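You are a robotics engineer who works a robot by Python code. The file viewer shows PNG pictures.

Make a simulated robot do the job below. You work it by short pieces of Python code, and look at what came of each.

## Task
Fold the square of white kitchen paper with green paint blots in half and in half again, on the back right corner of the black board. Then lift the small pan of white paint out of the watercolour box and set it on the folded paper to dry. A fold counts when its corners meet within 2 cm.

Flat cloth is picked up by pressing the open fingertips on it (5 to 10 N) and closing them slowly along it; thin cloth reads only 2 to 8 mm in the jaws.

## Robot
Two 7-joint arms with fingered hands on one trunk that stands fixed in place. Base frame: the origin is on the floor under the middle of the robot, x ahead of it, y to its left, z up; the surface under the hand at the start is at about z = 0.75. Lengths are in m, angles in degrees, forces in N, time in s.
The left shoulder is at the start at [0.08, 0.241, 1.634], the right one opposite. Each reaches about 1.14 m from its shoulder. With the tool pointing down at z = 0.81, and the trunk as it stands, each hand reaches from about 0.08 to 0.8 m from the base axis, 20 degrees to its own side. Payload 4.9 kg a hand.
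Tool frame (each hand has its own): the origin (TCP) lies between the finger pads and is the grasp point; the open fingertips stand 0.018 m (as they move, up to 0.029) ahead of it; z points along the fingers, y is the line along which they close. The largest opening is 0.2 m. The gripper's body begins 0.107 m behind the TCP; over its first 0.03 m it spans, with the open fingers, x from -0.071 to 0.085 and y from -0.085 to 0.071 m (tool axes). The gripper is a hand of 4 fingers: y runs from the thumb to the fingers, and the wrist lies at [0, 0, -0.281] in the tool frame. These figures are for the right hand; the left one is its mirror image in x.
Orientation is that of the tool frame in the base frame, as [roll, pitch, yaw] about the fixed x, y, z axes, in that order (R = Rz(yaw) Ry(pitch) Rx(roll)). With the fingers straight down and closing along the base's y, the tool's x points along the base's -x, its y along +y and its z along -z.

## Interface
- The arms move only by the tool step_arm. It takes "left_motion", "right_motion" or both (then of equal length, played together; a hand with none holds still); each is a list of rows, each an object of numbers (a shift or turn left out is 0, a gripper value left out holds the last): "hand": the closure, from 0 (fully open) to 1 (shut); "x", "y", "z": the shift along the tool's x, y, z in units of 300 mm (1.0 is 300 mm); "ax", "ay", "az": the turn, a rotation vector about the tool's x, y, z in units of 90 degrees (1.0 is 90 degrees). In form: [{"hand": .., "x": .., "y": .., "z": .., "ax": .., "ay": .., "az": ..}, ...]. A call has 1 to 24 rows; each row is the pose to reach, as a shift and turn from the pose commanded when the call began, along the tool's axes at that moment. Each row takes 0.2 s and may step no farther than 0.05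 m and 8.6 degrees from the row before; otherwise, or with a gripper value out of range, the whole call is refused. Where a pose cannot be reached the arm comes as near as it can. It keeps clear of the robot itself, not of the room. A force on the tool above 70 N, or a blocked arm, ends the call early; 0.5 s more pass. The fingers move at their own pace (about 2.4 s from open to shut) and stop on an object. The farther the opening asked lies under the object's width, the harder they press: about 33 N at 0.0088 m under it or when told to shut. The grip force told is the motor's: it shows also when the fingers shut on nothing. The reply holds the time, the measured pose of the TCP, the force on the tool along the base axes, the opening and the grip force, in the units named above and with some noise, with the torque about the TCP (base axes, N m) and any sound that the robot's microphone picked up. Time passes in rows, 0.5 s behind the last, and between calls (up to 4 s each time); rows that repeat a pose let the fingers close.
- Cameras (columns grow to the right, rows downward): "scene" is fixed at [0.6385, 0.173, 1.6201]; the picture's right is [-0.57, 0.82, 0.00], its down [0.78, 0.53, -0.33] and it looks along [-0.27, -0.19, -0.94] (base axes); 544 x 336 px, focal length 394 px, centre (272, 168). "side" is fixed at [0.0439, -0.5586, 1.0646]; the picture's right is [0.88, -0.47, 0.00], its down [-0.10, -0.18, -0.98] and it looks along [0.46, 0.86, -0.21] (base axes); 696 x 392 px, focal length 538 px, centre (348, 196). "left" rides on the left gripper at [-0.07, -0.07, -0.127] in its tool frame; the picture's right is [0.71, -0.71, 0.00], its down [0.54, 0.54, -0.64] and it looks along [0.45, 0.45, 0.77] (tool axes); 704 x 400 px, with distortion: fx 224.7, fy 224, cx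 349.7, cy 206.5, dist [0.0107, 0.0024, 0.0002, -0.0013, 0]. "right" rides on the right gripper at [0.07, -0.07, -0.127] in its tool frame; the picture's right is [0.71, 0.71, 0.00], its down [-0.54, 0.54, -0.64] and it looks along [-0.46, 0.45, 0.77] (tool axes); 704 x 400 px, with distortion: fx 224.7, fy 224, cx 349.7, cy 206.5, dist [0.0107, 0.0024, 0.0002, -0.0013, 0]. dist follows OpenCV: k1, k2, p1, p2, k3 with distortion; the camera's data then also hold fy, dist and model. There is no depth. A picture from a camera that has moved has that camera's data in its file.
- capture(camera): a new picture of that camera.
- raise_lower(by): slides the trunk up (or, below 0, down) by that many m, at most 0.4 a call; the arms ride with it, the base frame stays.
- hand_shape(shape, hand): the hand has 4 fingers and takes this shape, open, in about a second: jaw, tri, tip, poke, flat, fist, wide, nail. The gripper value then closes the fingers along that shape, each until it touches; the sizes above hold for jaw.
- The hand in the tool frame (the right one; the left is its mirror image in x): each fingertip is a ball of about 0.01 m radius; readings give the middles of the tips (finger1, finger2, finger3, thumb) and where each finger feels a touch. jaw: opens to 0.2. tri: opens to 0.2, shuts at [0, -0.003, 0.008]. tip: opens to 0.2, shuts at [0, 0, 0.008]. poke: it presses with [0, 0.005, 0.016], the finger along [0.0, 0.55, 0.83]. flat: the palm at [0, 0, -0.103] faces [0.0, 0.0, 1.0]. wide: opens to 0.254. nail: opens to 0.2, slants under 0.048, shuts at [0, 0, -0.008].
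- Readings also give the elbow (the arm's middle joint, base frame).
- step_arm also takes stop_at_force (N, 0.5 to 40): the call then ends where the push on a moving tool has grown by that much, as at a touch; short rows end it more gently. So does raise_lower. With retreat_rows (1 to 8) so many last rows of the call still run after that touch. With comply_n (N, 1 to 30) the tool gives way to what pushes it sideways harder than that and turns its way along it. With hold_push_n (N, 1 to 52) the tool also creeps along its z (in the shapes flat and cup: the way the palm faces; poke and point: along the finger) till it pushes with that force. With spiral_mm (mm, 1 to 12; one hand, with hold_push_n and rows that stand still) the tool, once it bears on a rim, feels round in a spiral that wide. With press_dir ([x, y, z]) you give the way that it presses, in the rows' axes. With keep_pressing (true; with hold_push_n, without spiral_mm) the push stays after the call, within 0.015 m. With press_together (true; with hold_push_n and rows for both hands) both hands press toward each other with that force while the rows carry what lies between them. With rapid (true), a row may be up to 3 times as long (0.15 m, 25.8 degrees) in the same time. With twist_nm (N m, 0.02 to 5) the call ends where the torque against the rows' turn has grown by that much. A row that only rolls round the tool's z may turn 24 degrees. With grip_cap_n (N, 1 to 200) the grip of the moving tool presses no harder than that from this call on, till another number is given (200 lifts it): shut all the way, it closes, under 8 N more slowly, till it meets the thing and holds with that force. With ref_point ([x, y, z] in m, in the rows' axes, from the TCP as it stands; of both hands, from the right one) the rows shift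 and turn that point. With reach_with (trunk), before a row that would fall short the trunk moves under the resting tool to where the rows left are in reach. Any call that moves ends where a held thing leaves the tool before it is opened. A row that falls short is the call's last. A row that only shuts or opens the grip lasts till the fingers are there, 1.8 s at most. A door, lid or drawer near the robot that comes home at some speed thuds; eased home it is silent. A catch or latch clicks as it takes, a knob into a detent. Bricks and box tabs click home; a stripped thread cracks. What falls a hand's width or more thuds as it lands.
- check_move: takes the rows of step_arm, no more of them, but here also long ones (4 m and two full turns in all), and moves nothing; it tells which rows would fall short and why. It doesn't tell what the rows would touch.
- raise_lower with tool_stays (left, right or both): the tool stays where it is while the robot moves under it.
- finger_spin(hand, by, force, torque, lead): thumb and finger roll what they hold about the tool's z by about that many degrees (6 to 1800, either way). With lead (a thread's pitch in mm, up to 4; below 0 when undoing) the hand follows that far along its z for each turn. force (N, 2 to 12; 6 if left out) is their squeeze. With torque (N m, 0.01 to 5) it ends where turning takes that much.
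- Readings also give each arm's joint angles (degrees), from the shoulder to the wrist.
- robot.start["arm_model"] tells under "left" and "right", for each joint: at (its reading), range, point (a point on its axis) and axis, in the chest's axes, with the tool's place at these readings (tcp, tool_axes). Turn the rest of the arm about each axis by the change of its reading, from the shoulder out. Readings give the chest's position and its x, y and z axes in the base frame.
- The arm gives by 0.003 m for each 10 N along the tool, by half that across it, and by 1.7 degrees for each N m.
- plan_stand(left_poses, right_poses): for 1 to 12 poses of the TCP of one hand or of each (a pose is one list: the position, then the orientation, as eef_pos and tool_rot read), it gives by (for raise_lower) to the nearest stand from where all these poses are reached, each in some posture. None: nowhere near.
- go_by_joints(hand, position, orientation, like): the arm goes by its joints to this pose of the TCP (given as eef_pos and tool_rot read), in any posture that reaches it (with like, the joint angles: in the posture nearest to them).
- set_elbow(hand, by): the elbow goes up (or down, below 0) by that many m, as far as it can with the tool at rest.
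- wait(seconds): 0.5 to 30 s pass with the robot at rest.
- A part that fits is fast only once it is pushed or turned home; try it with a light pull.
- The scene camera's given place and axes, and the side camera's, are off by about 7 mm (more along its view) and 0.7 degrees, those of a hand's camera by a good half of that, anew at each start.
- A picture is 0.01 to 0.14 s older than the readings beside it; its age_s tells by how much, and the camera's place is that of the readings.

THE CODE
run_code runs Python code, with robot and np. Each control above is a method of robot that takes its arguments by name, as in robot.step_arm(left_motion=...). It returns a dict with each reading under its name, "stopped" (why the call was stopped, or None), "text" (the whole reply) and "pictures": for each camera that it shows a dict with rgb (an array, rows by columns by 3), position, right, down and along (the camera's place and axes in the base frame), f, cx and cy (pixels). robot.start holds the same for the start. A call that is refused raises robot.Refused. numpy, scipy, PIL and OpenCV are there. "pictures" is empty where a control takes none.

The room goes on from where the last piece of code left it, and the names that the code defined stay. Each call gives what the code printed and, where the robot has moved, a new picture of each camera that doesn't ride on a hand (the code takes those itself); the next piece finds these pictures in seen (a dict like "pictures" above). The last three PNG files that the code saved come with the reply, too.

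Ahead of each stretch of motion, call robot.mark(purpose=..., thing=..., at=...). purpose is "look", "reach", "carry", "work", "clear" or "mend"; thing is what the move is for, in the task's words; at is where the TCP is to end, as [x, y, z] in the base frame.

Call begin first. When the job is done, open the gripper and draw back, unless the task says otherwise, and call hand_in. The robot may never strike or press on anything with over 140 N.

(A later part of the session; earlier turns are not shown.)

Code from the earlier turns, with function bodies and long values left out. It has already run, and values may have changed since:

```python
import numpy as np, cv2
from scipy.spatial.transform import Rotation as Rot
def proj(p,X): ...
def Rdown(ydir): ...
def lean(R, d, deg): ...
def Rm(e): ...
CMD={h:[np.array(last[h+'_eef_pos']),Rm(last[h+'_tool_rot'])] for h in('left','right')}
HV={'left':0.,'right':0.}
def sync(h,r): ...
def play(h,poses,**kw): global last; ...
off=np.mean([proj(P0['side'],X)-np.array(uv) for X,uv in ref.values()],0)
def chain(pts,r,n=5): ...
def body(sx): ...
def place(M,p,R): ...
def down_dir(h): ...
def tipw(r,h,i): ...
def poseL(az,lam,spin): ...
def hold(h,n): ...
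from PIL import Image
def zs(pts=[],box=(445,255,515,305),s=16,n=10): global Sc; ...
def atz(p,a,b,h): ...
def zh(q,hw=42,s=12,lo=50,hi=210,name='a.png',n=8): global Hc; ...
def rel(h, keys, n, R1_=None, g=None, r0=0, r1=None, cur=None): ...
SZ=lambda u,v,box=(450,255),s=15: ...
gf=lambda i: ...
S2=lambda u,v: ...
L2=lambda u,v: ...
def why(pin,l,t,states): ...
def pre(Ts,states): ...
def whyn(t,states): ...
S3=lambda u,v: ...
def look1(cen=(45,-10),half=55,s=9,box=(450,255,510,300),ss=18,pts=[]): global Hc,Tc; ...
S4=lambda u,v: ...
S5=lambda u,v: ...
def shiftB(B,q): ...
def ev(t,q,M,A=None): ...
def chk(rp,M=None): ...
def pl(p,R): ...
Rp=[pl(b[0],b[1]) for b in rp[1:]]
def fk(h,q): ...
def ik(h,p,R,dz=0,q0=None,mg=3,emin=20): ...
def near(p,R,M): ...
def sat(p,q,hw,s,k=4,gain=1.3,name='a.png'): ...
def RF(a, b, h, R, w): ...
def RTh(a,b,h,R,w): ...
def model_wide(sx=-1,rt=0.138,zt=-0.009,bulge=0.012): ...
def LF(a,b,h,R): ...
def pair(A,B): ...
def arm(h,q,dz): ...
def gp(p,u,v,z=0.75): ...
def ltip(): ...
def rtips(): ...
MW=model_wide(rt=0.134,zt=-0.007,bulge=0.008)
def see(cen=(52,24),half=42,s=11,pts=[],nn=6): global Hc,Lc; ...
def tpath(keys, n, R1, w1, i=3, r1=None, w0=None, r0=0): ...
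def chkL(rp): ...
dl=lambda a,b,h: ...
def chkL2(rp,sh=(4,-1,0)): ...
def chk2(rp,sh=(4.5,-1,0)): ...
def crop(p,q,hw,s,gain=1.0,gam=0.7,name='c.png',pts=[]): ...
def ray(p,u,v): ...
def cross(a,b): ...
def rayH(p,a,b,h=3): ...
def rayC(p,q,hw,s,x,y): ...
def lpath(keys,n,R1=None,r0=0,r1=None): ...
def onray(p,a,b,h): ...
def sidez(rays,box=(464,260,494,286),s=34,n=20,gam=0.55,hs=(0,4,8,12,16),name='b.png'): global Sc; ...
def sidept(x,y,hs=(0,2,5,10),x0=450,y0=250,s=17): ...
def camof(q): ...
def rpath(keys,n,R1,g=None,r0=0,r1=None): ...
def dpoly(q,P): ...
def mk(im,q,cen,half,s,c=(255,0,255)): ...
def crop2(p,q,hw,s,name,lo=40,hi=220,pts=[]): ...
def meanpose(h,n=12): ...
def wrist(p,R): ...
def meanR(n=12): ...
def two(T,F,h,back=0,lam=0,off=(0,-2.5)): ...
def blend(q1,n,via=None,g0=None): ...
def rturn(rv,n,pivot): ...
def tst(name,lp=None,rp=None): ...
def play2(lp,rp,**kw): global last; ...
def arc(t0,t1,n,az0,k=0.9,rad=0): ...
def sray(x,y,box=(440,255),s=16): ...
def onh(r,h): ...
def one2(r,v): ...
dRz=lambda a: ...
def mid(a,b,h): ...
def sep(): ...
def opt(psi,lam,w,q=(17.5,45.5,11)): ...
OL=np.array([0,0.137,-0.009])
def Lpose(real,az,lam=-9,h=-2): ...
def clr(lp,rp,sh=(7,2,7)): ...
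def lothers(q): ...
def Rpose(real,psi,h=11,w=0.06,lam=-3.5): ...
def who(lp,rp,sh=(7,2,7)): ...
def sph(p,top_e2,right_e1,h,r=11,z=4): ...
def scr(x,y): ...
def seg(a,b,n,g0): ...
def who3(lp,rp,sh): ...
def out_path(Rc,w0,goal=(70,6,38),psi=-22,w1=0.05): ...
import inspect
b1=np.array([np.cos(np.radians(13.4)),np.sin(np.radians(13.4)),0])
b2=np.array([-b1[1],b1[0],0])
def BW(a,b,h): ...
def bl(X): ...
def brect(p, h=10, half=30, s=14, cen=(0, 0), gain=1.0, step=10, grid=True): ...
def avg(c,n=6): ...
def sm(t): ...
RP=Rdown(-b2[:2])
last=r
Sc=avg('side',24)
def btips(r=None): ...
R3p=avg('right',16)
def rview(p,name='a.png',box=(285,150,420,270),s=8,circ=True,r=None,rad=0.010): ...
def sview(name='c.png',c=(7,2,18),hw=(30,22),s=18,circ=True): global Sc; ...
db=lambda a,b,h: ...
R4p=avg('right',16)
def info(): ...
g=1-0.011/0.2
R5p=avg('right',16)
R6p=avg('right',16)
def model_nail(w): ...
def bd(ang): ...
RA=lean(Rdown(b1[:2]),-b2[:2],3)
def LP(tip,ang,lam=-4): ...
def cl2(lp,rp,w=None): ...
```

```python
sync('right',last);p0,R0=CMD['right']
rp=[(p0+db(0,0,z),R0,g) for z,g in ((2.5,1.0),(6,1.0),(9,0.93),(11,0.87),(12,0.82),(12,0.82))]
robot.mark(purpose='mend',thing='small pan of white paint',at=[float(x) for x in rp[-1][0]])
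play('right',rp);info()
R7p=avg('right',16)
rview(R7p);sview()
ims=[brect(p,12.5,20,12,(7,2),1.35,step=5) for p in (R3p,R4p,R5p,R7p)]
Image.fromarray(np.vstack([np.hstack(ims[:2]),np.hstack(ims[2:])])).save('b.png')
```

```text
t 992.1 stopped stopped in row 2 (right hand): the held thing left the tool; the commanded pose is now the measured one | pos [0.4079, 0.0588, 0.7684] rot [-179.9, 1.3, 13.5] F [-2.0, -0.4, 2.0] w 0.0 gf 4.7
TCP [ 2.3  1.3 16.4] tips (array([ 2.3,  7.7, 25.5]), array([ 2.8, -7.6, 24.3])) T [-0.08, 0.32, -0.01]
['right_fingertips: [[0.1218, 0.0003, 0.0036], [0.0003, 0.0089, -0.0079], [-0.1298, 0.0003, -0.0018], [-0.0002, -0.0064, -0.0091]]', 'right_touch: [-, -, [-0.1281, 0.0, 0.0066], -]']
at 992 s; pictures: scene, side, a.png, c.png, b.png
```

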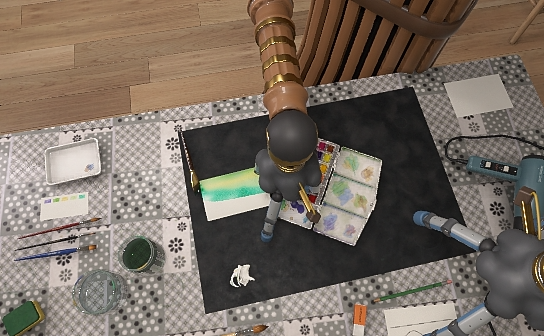

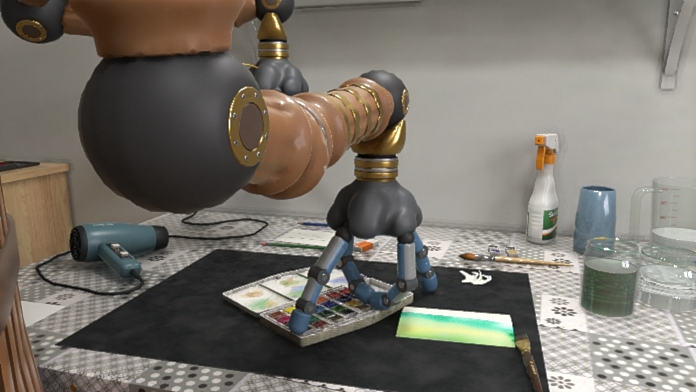

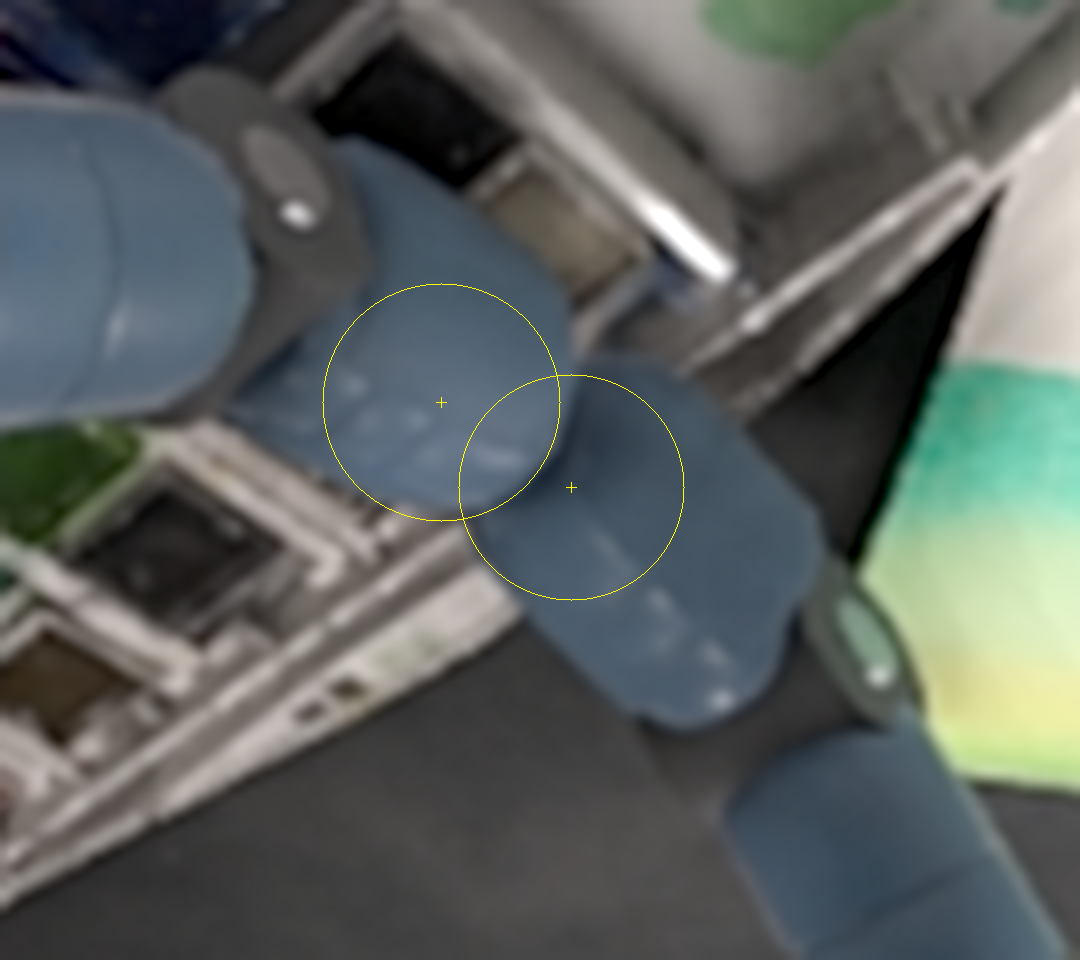

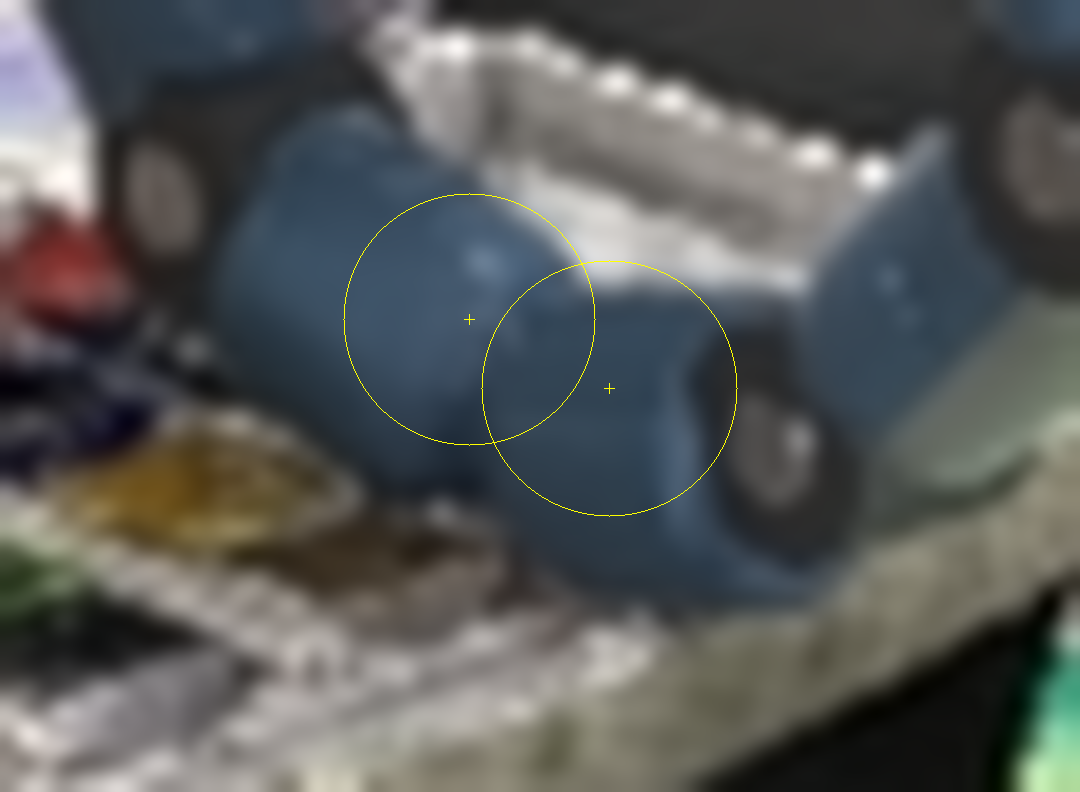

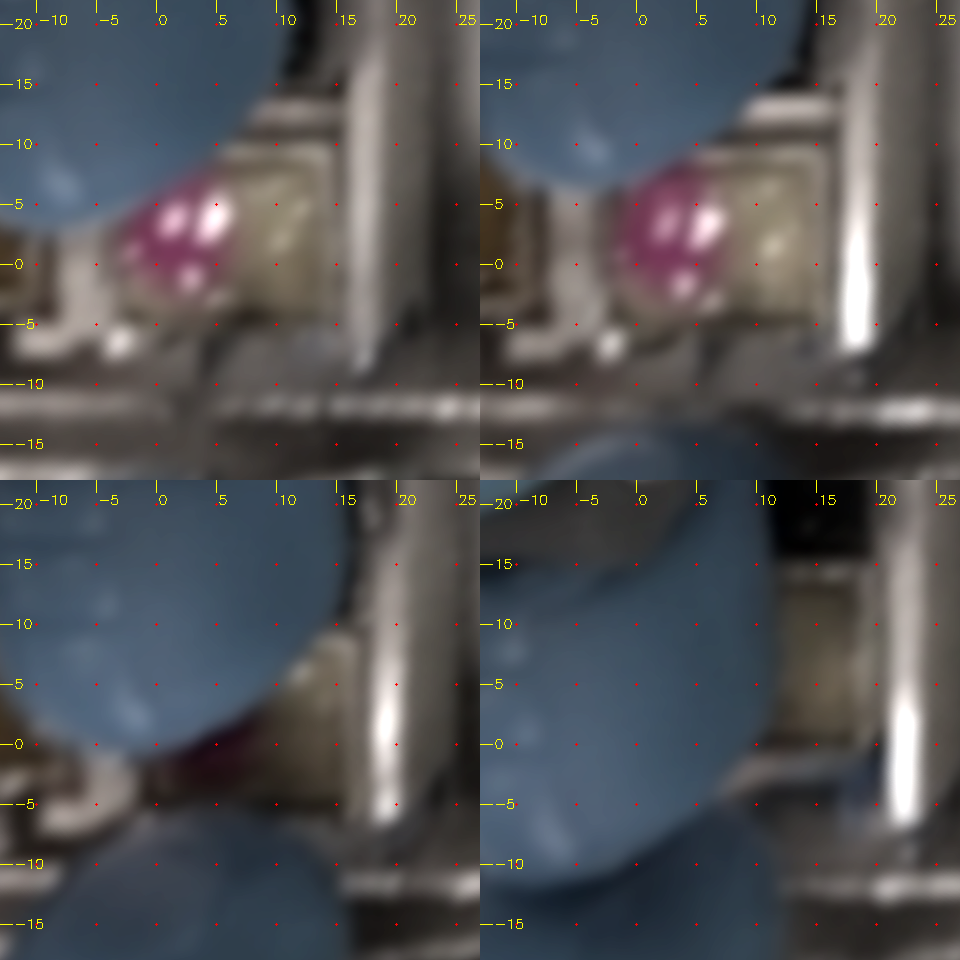

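```python
p0,R0=CMD['right']
rv=Rot.from_matrix(RP@R0.T).as_rotvec()
rp=[(p0+db(a,0,z),Rot.from_rotvec(rv*t).as_matrix()@R0,g) for a,z,t,g in ((0,3,0,0.92),(0,7,0.2,0.86),(1,10,0.6,0.82),(2,11,1,0.82),(2,11,1,0.82),(2,11,1,0.82))]
play('right',rp);info()
R7p=avg('right',16)
rview(R7p);sview()
Image.fromarray(brect(R7p,12.5,30,15,(7,3),1.3,step=5)).save('b.png')
```

```text
t 993.6 stopped None | pos [0.4102, 0.059, 0.7786] rot [-179.8, -0.5, 13.4] F [0.3, 0.0, 0.6] w 0.0367 gf 0.0
TCP [ 4.5  1.  26.6] tips (array([ 4.2, 27.6, 34.7]), array([  3.8, -27. ,  34.4])) T [0.02, 0.02, 0.0]
['right_fingertips: [[0.1466, 0.0001, -0.0127], [-0.0007, 0.0279, -0.0079], [-0.1465, -0.0005, -0.0137], [-0.0003, -0.0267, -0.008]]']
at 994 s; pictures: scene, side, a.png, c.png, b.png
```

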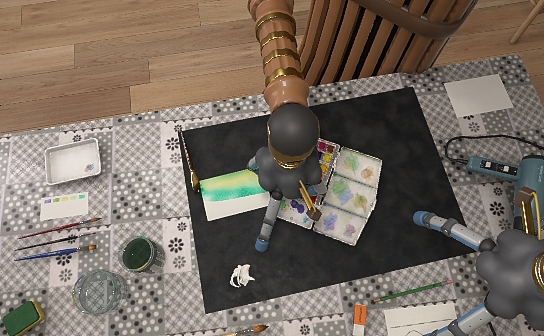

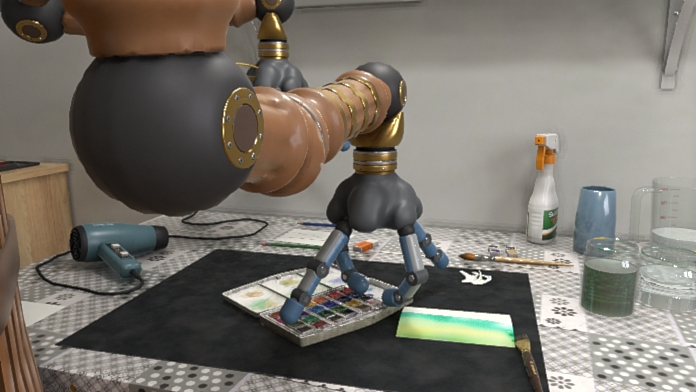

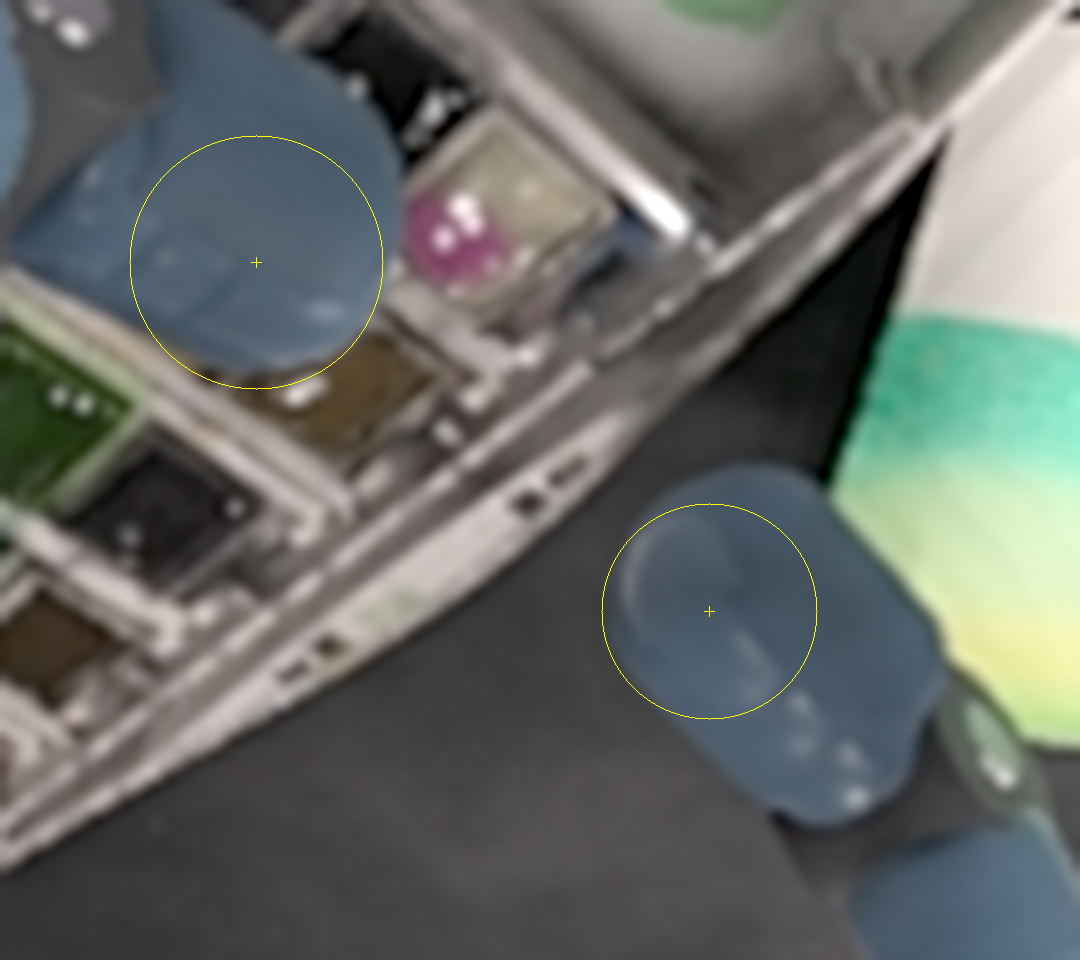

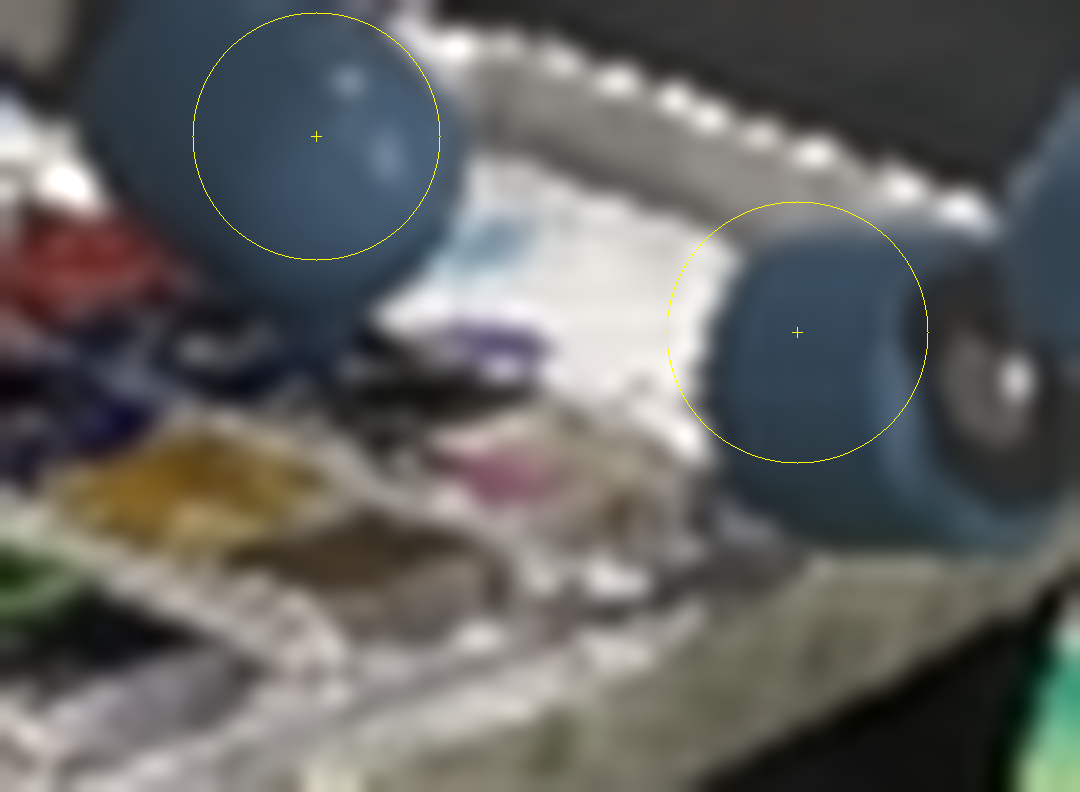

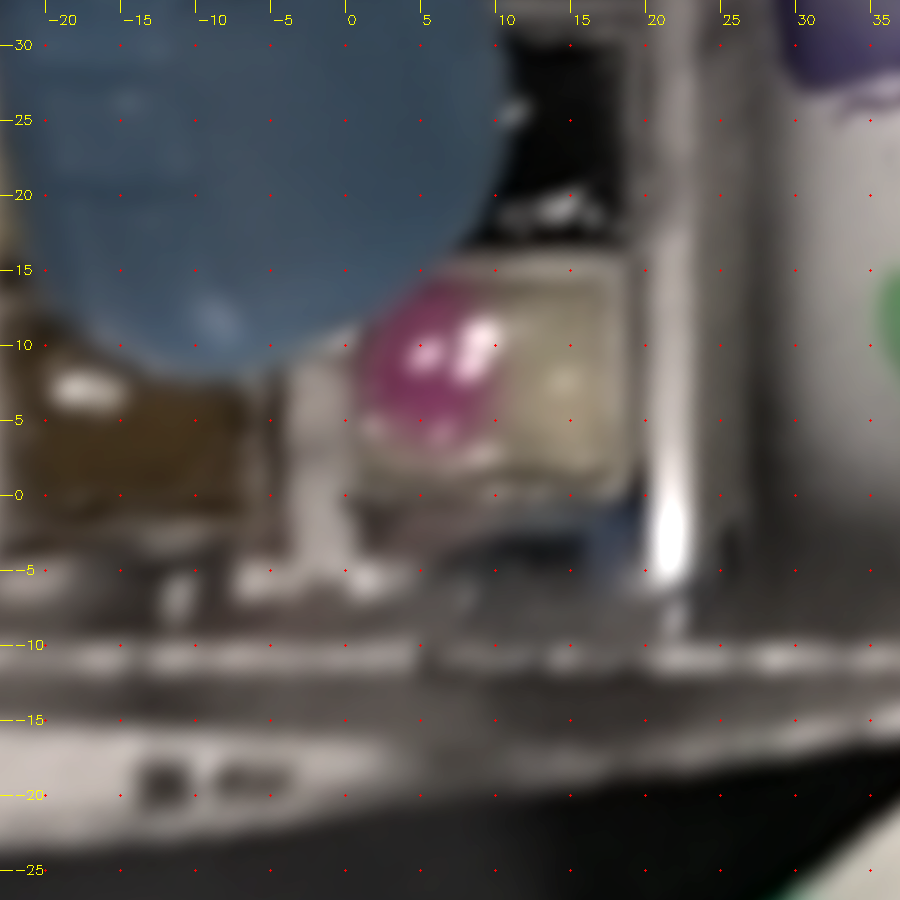

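```python
sync('right',last);sync('left',last)
print(last['left_fingertips'])
ANG=50
OLv=np.array([0,0.137,-0.009])
pr0,Rr0=CMD['right'];pl0,Rl0=CMD['left']
pr1=BW(8.5,-4,27);gR=1-0.040/0.2
lq=LP((8.5,11.5,29),ANG,-4)
from scipy.interpolate import PchipInterpolator as PI
n=22
fl=PI([0,8,14,18,21,22],np.array([pl0,pl0*0.5+0.5*(lq[0]+db(50,60,70))+np.array([0,0,0.02]),lq[0]+db(32,38,45),lq[0]+db(9,11,16),lq[0]+db(0,0,0.5),lq[0]]))
rvl=Rot.from_matrix(lq[1]@Rl0.T).as_rotvec();rvr=Rot.from_matrix(RA@Rr0.T).as_rotvec()
print(np.degrees(np.linalg.norm(rvl)),np.degrees(np.linalg.norm(rvr)))
def sm2(t): t=np.clip(t,0,1);return 0.7*t+0.3*(3*t*t-2*t**3)
lp=[];rp=[]
for j in range(1,n+1):
    lp.append((fl(j),Rot.from_rotvec(rvl*sm2(j/15)).as_matrix()@Rl0,None))
    t=sm2(j/13);rp.append((pr0+(pr1-pr0)*t+db(0,0,4*np.sin(np.pi*t)),Rot.from_rotvec(rvr*t).as_matrix()@Rr0,HV['right']+(gR-HV['right'])*t))
for a,b in zip(lp,rp): print(cl2(a,b))
tst('in',lp,rp)
print([np.round(bl(lq[0]+lq[1]@np.array(t))) for t in last['left_fingertips']])
print([np.round(bl(pr1+RA@np.array(t))) for t in last['right_fingertips']])
```

```text
[[-0.1378, -0.0006, -0.0088], [-0.0001, 0.1368, -0.008], [0.1371, -0.0004, -0.0091], [-0.0004, -0.1368, -0.0121]]
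102.26180264780858 90.02133449383527
(np.float64(144.0), array([ 26., 250., 196.]), array([ 72.,  82., 169.]), 408)
(np.float64(135.6), array([ 18., 249., 195.]), array([ 63.,  89., 170.]), 400)
(np.float64(128.1), array([ 11., 248., 192.]), array([ 52.,  94., 171.]), 390)
(np.float64(122.3), array([  3., 248., 189.]), array([ 40.,  98., 172.]), 379)
(np.float64(118.8), array([ -3., 249., 185.]), array([ 26., 101., 173.]), 366)
(np.float64(118.2), array([ -8., 251., 180.]), array([ 12., 102., 174.]), 353)
(np.float64(113.5), array([153., 159., 172.]), array([83., 85., 80.]), 340)
(np.float64(94.3), array([137., 141., 166.]), array([65., 85., 91.]), 326)
(np.float64(75.8), array([122., 122., 156.]), array([ 48.,  82., 102.]), 308)
(np.float64(57.3), array([107., 101., 141.]), array([ 37.,  86., 101.]), 285)
(np.float64(44.5), array([ 92.,  82., 122.]), array([ 25.,  78., 111.]), 260)
(np.float64(40.1), array([ 79.,  66., 119.]), array([ 15.,  69., 121.]), 235)
(np.float64(36.0), array([65., 51., 85.]), array([76., -6., 73.]), 214)
(np.float64(28.8), array([ 58.,  54., 112.]), array([  9.,  69., 121.]), 198)
(np.float64(19.0), array([ 48.,  54., 111.]), array([  9.,  69., 121.]), 185)
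(np.float64(16.9), array([ 44.,  50., 112.]), array([  9.,  69., 121.]), 175)
(np.float64(14.8), array([ 45.,  54., 119.]), array([  9.,  58., 131.]), 165)
(np.float64(11.7), array([20., 25., 43.]), array([38., -4., 35.]), 157)
(np.float64(9.3), array([15., 20., 37.]), array([38., -4., 35.]), 150)
(np.float64(9.0), array([12., 16., 36.]), array([38., -4., 35.]), 145)
(np.float64(9.1), array([11., 14., 33.]), array([38., -4., 35.]), 142)
(np.float64(9.1), array([11., 14., 33.]), array([38., -4., 35.]), 142)
in | ['every row is in reach']
[array([ -9., 205.,  38.]), array([ 9., 12., 28.]), array([202.,  28.,  39.]), array([184., 221.,  51.])]
[array([  9., 142.,  47.]), array([36., -5., 35.]), array([   8., -151.,   33.]), array([-18.,  -5.,  35.])]
at 994 s; pictures: scene, side
```

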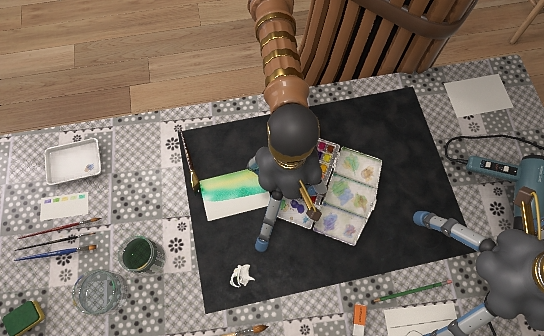

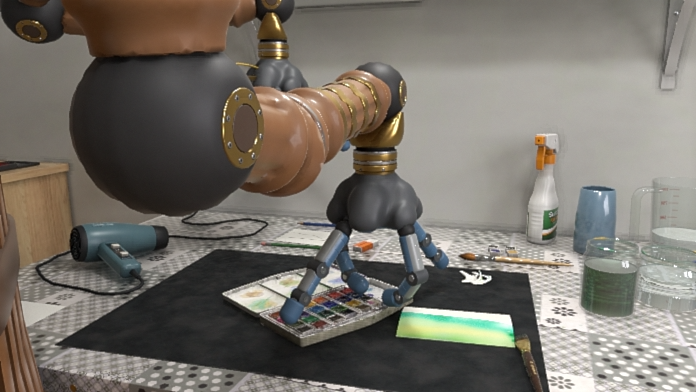

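```python
robot.mark(purpose='reach',thing='small pan of white paint',at=[float(x) for x in lq[0]])
play2(lp[:16],rp[:16]);info()
def lt(): return np.round(bl(tipw(last,'left',1)),1)
print(lt(),bl(lp[15][0]+lp[15][1]@OLv))
R8p=avg('right',16);L8=avg('left',16);print(bl(R8p['position']),bl(L8['position']))
Image.fromarray(R8p['rgb']).resize((1408,800),Image.LANCZOS).save('a.png')
Image.fromarray(np.hstack([brect(R8p,12.5,25,12,(8,3),1.3,step=5),brect(L8,12.5,25,12,(8,3),1.3,step=5)])).save('b.png')
sview()
```

```text
t 997.3 stopped None | pos [0.4879, 0.2195, 0.8096] rot [-175.7, -0.2, -26.5] F [0.0, 0.3, -0.6] w 0.253 gf 0.0
t 997.3 stopped None | pos [0.4149, 0.0552, 0.7775] rot [-179.9, -2.9, 103.4] F [-0.3, 0.2, -0.6] w 0.0394 gf 0.1
TCP [ 8.2 -3.8 25.5] tips (array([-20.7,  -4.5,  33.7]), array([36.1, -4.4, 33. ])) T [0.03, -0.02, -0.02]
['right_fingertips: [[0.1466, 0.0001, -0.0127], [-0.0002, 0.0278, -0.0076], [-0.1465, -0.0005, -0.0137], [-0.0003, -0.029, -0.0082]]']
[29.2 33.8 56.8] [29.683  33.058  57.7113]
[-60.8392  57.4638 156.3   ] [103.7127 229.5131 189.5   ]
at 997 s; pictures: scene, side, a.png, b.png, c.png
```

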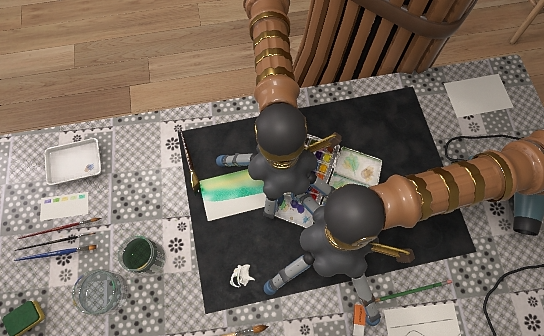

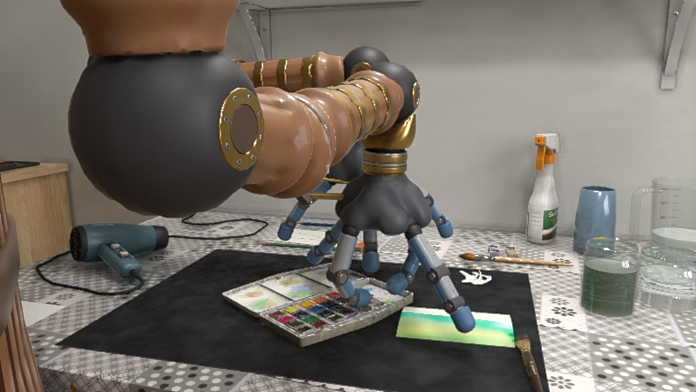

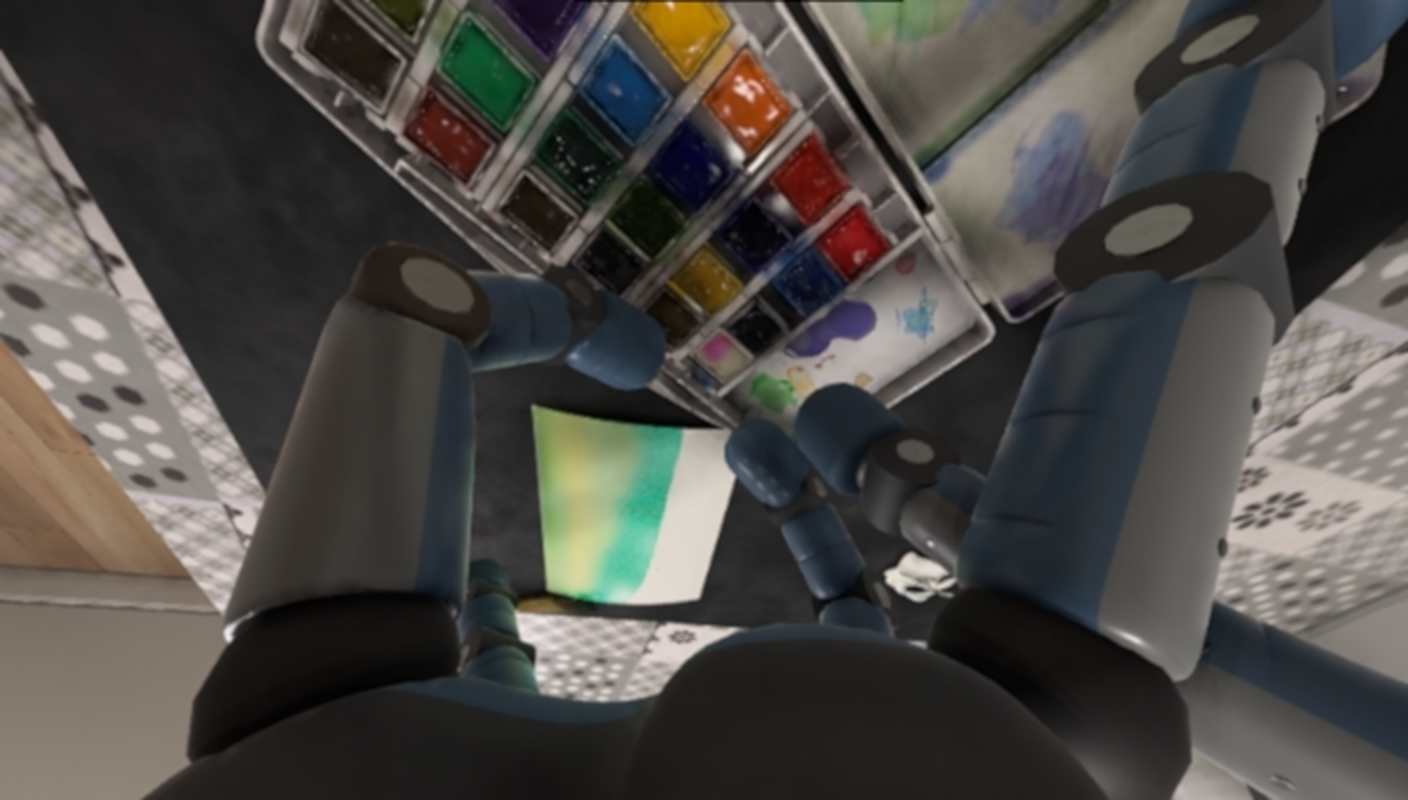

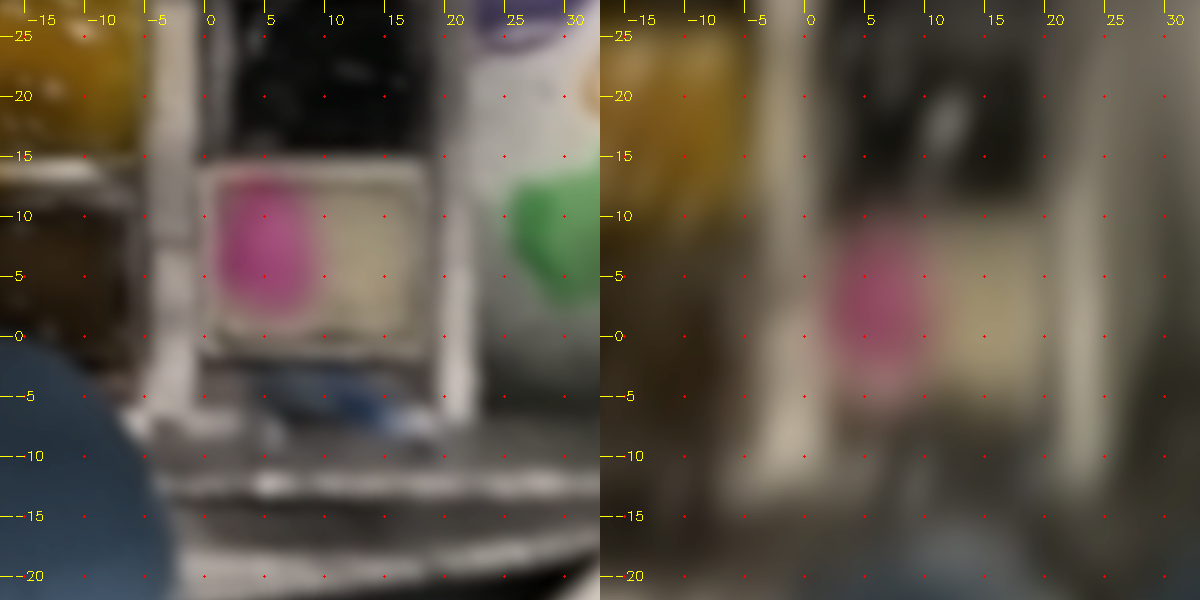

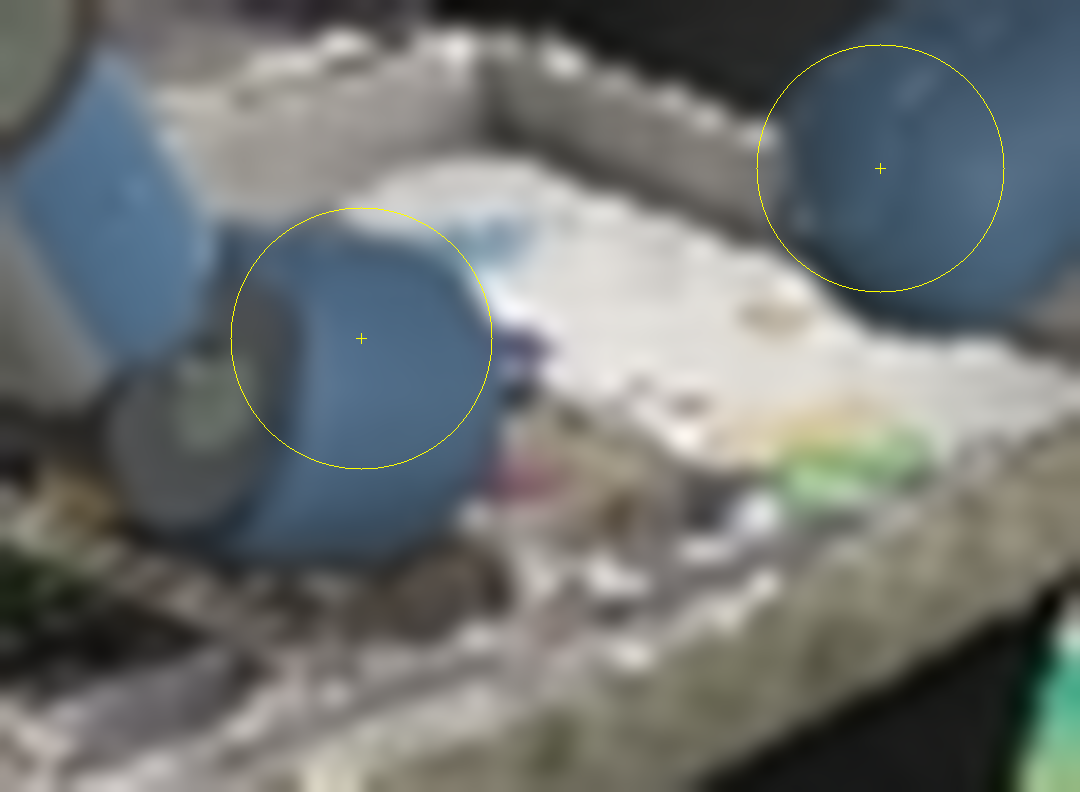

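```python
lp2=[(q[0]+db(0.5,-1,0)*min(1,(i+1)/3),q[1],None) for i,q in enumerate(lp[16:])]
play('left',lp2);print(lt(),bl(CMD['left'][0]+CMD['left'][1]@OLv))
def rview(p,name='a.png',box=(300,125,420,235),s=8,rad=0.010):
    im=cv2.resize(p['f32'][box[1]:box[3],box[0]:box[2]],None,fx=s,fy=s,interpolation=cv2.INTER_LANCZOS4)
    im=im+0.6*(im-cv2.GaussianBlur(im,(0,0),1.2*s))
    im=(np.clip(im/255*1.3,0,1)**0.7*255).astype(np.uint8).copy()
    for h,i in (('right',1),('right',3),('left',1)):
        X=tipw(last,h,i);u,v=proj(p,X);d=(X-p['position'])@p['along']
        c=(int((u-box[0])*s),int((v-box[1])*s));cv2.drawMarker(im,c,(255,255,0),cv2.MARKER_CROSS,10,1);cv2.circle(im,c,int(rad/d*p['f']*s),(255,255,0),1)
        u,v=proj(p,X-np.array([0,0,0.0096]));cv2.drawMarker(im,(int((u-box[0])*s),int((v-box[1])*s)),(0,255,255),cv2.MARKER_CROSS,10,1)
    Image.fromarray(im).save(name)
def sview(name='c.png',c=(9,3,18),hw=(30,22),s=18):
    global Sc
    Sc=avg('side',20)
    u,v=np.array(proj(Sc,BW(*c)))-off;u,v=int(u),int(v)
    im=cv2.resize(Sc['f32'][v-hw[1]:v+hw[1],u-hw[0]:u+hw[0]],None,fx=s,fy=s,interpolation=cv2.INTER_LANCZOS4)
    im=np.clip(im*1.1,0,255).astype(np.uint8).copy()
    for h,i in (('right',1),('right',3),('left',1)):
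        X=tipw(last,h,i);a,b=np.array(proj(Sc,X))-off;d=(X-Sc['position'])@Sc['along']
        cc=(int((a-u+hw[0]+0.5)*s),int((b-v+hw[1]+0.5)*s));cv2.drawMarker(im,cc,(255,255,0),cv2.MARKER_CROSS,10,1);cv2.circle(im,cc,int(0.010/d*Sc['f']*s),(255,255,0),1)
    Image.fromarray(im).save(name)
def look():
    global Rp
    Rp=avg('right',16);rview(Rp);sview()
    Image.fromarray(brect(Rp,12.5,25,16,(8,3),1.5,step=5)).save('b.png')
look()
```

```text
t 998.5 stopped None | pos [0.4733, 0.1916, 0.7801] rot [-175.6, -0.2, -26.4] F [0.2, 0.2, -0.2] w 0.253 gf 0.0
[ 8.7  9.9 27.1] [ 9.  10.5 29. ]
at 999 s; pictures: scene, side, a.png, c.png, b.png
```

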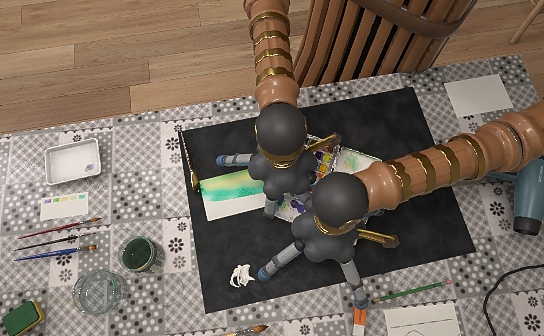

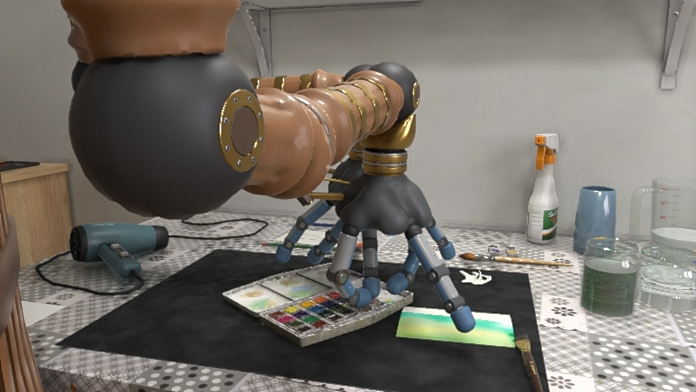

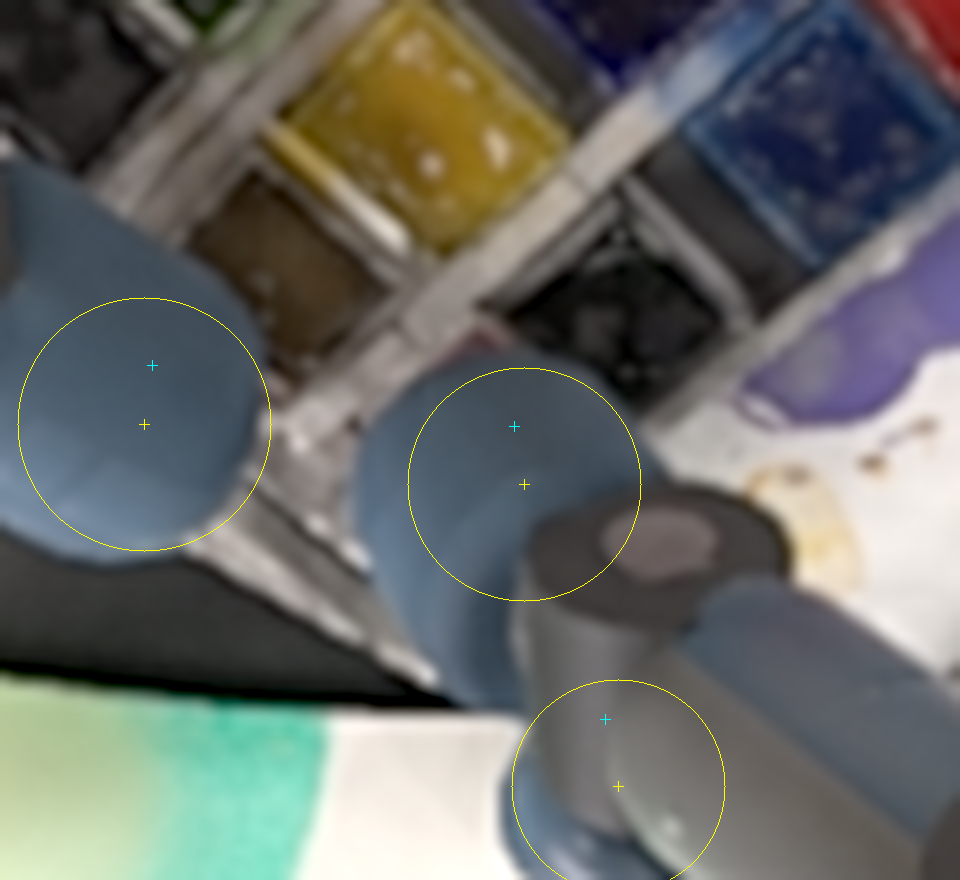

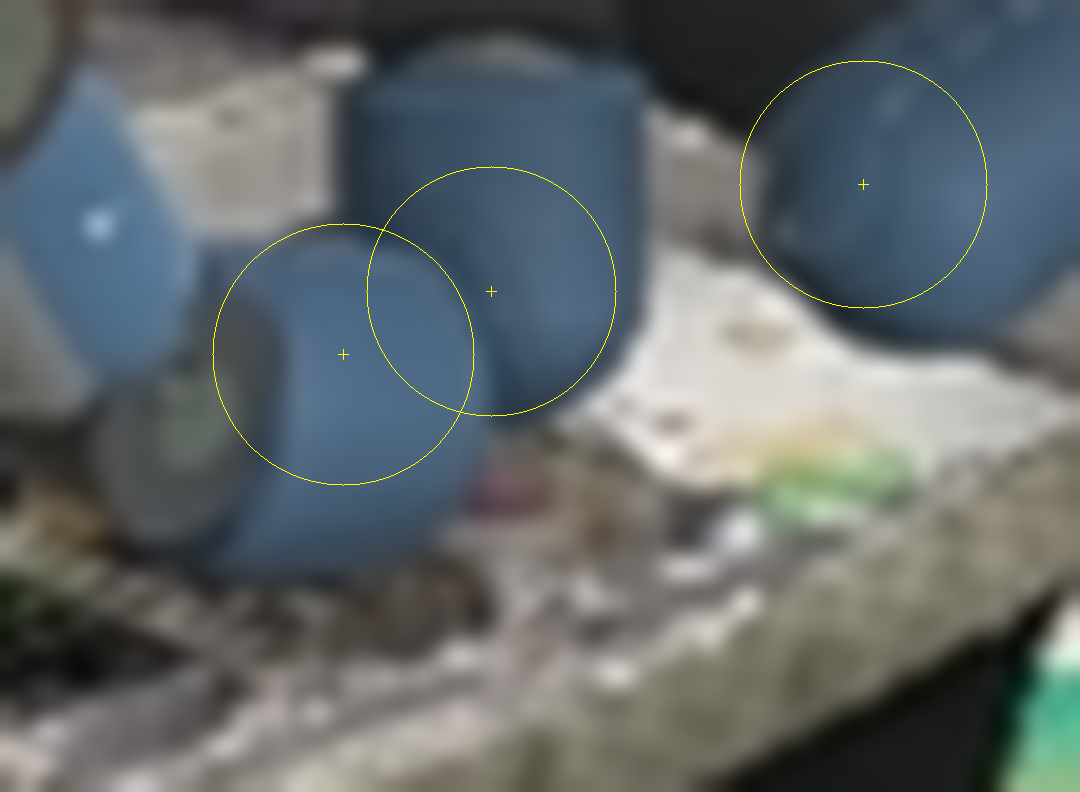

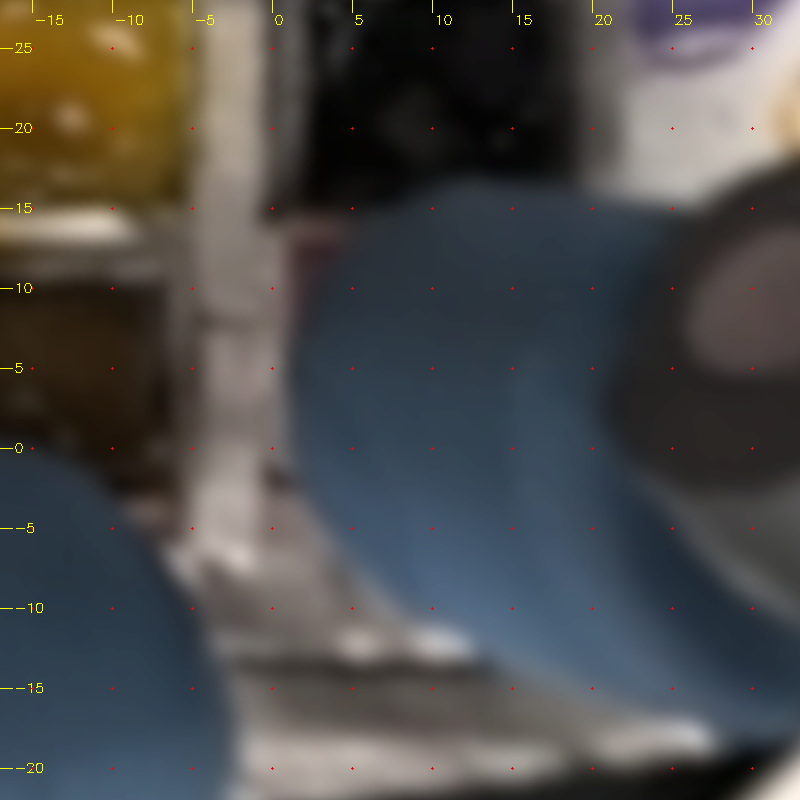

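```python
def linfo():
    print('Ltip',lt(),'F',np.round([np.array(last['left_ft_force'])@b1,np.array(last['left_ft_force'])@b2,last['left_ft_force'][2]],1),'T',last['left_torque'],'tip',last['left_fingertips'][1]);
    t=last.get('left_touch');print('touch',t)
    if t:
        for x in t:
            if isinstance(x,(list,tuple)): print(' at',np.round(bl(np.array(last['left_eef_pos'])+Rm(last['left_tool_rot'])@np.array(x)),1))
p0,R0=CMD['left']
robot.mark(purpose='work',thing='small pan of white paint',at=[float(x) for x in p0+db(0,-6,-7)])
play('left',[(p0+db(0,0,-z),R0,None) for z in (2,4,5,6,7,8,9,10)],stop_at_force=1.5);linfo()
play('left',hold('left',4),hold_push_n=2.5,press_dir=down_dir('left'),keep_pressing=True);linfo()
look()
```

```text
t 1000.2 stopped stopped in row 6 (left hand): the force on the tool changed by as much as was asked; the commanded pose now lies on the row's line, as far along as the tool got | pos [0.475, 0.1918, 0.7753] rot [-176.0, -0.1, -26.3] F [0.0, -0.7, 1.0] w 0.2533 gf 0.1
Ltip [10.6  9.5 23.2] F [-0.2 -0.7  1. ] T [-0.15, 0.04, 0.03] tip [-0.0001, 0.137, -0.0095]
touch [None, [0.0001, 0.138, 0.0002], None, None]
 at [10.5  9.2 13.5]
t 1001.3 stopped None | pos [0.4737, 0.1928, 0.7742] rot [-176.1, -0.1, -26.3] F [-0.1, -0.8, 1.3] w 0.2534 gf 0.1
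Ltip [ 8.9  9.5 22.9] F [-0.3 -0.8  1.3] T [-0.15, 0.09, 0.03] tip [0.0003, 0.1384, -0.0101]
touch [None, [0.0008, 0.1403, -0.0008], None, None]
 at [ 8.5  8.2 13.5]
at 1001 s; pictures: scene, side, a.png, c.png, b.png
```

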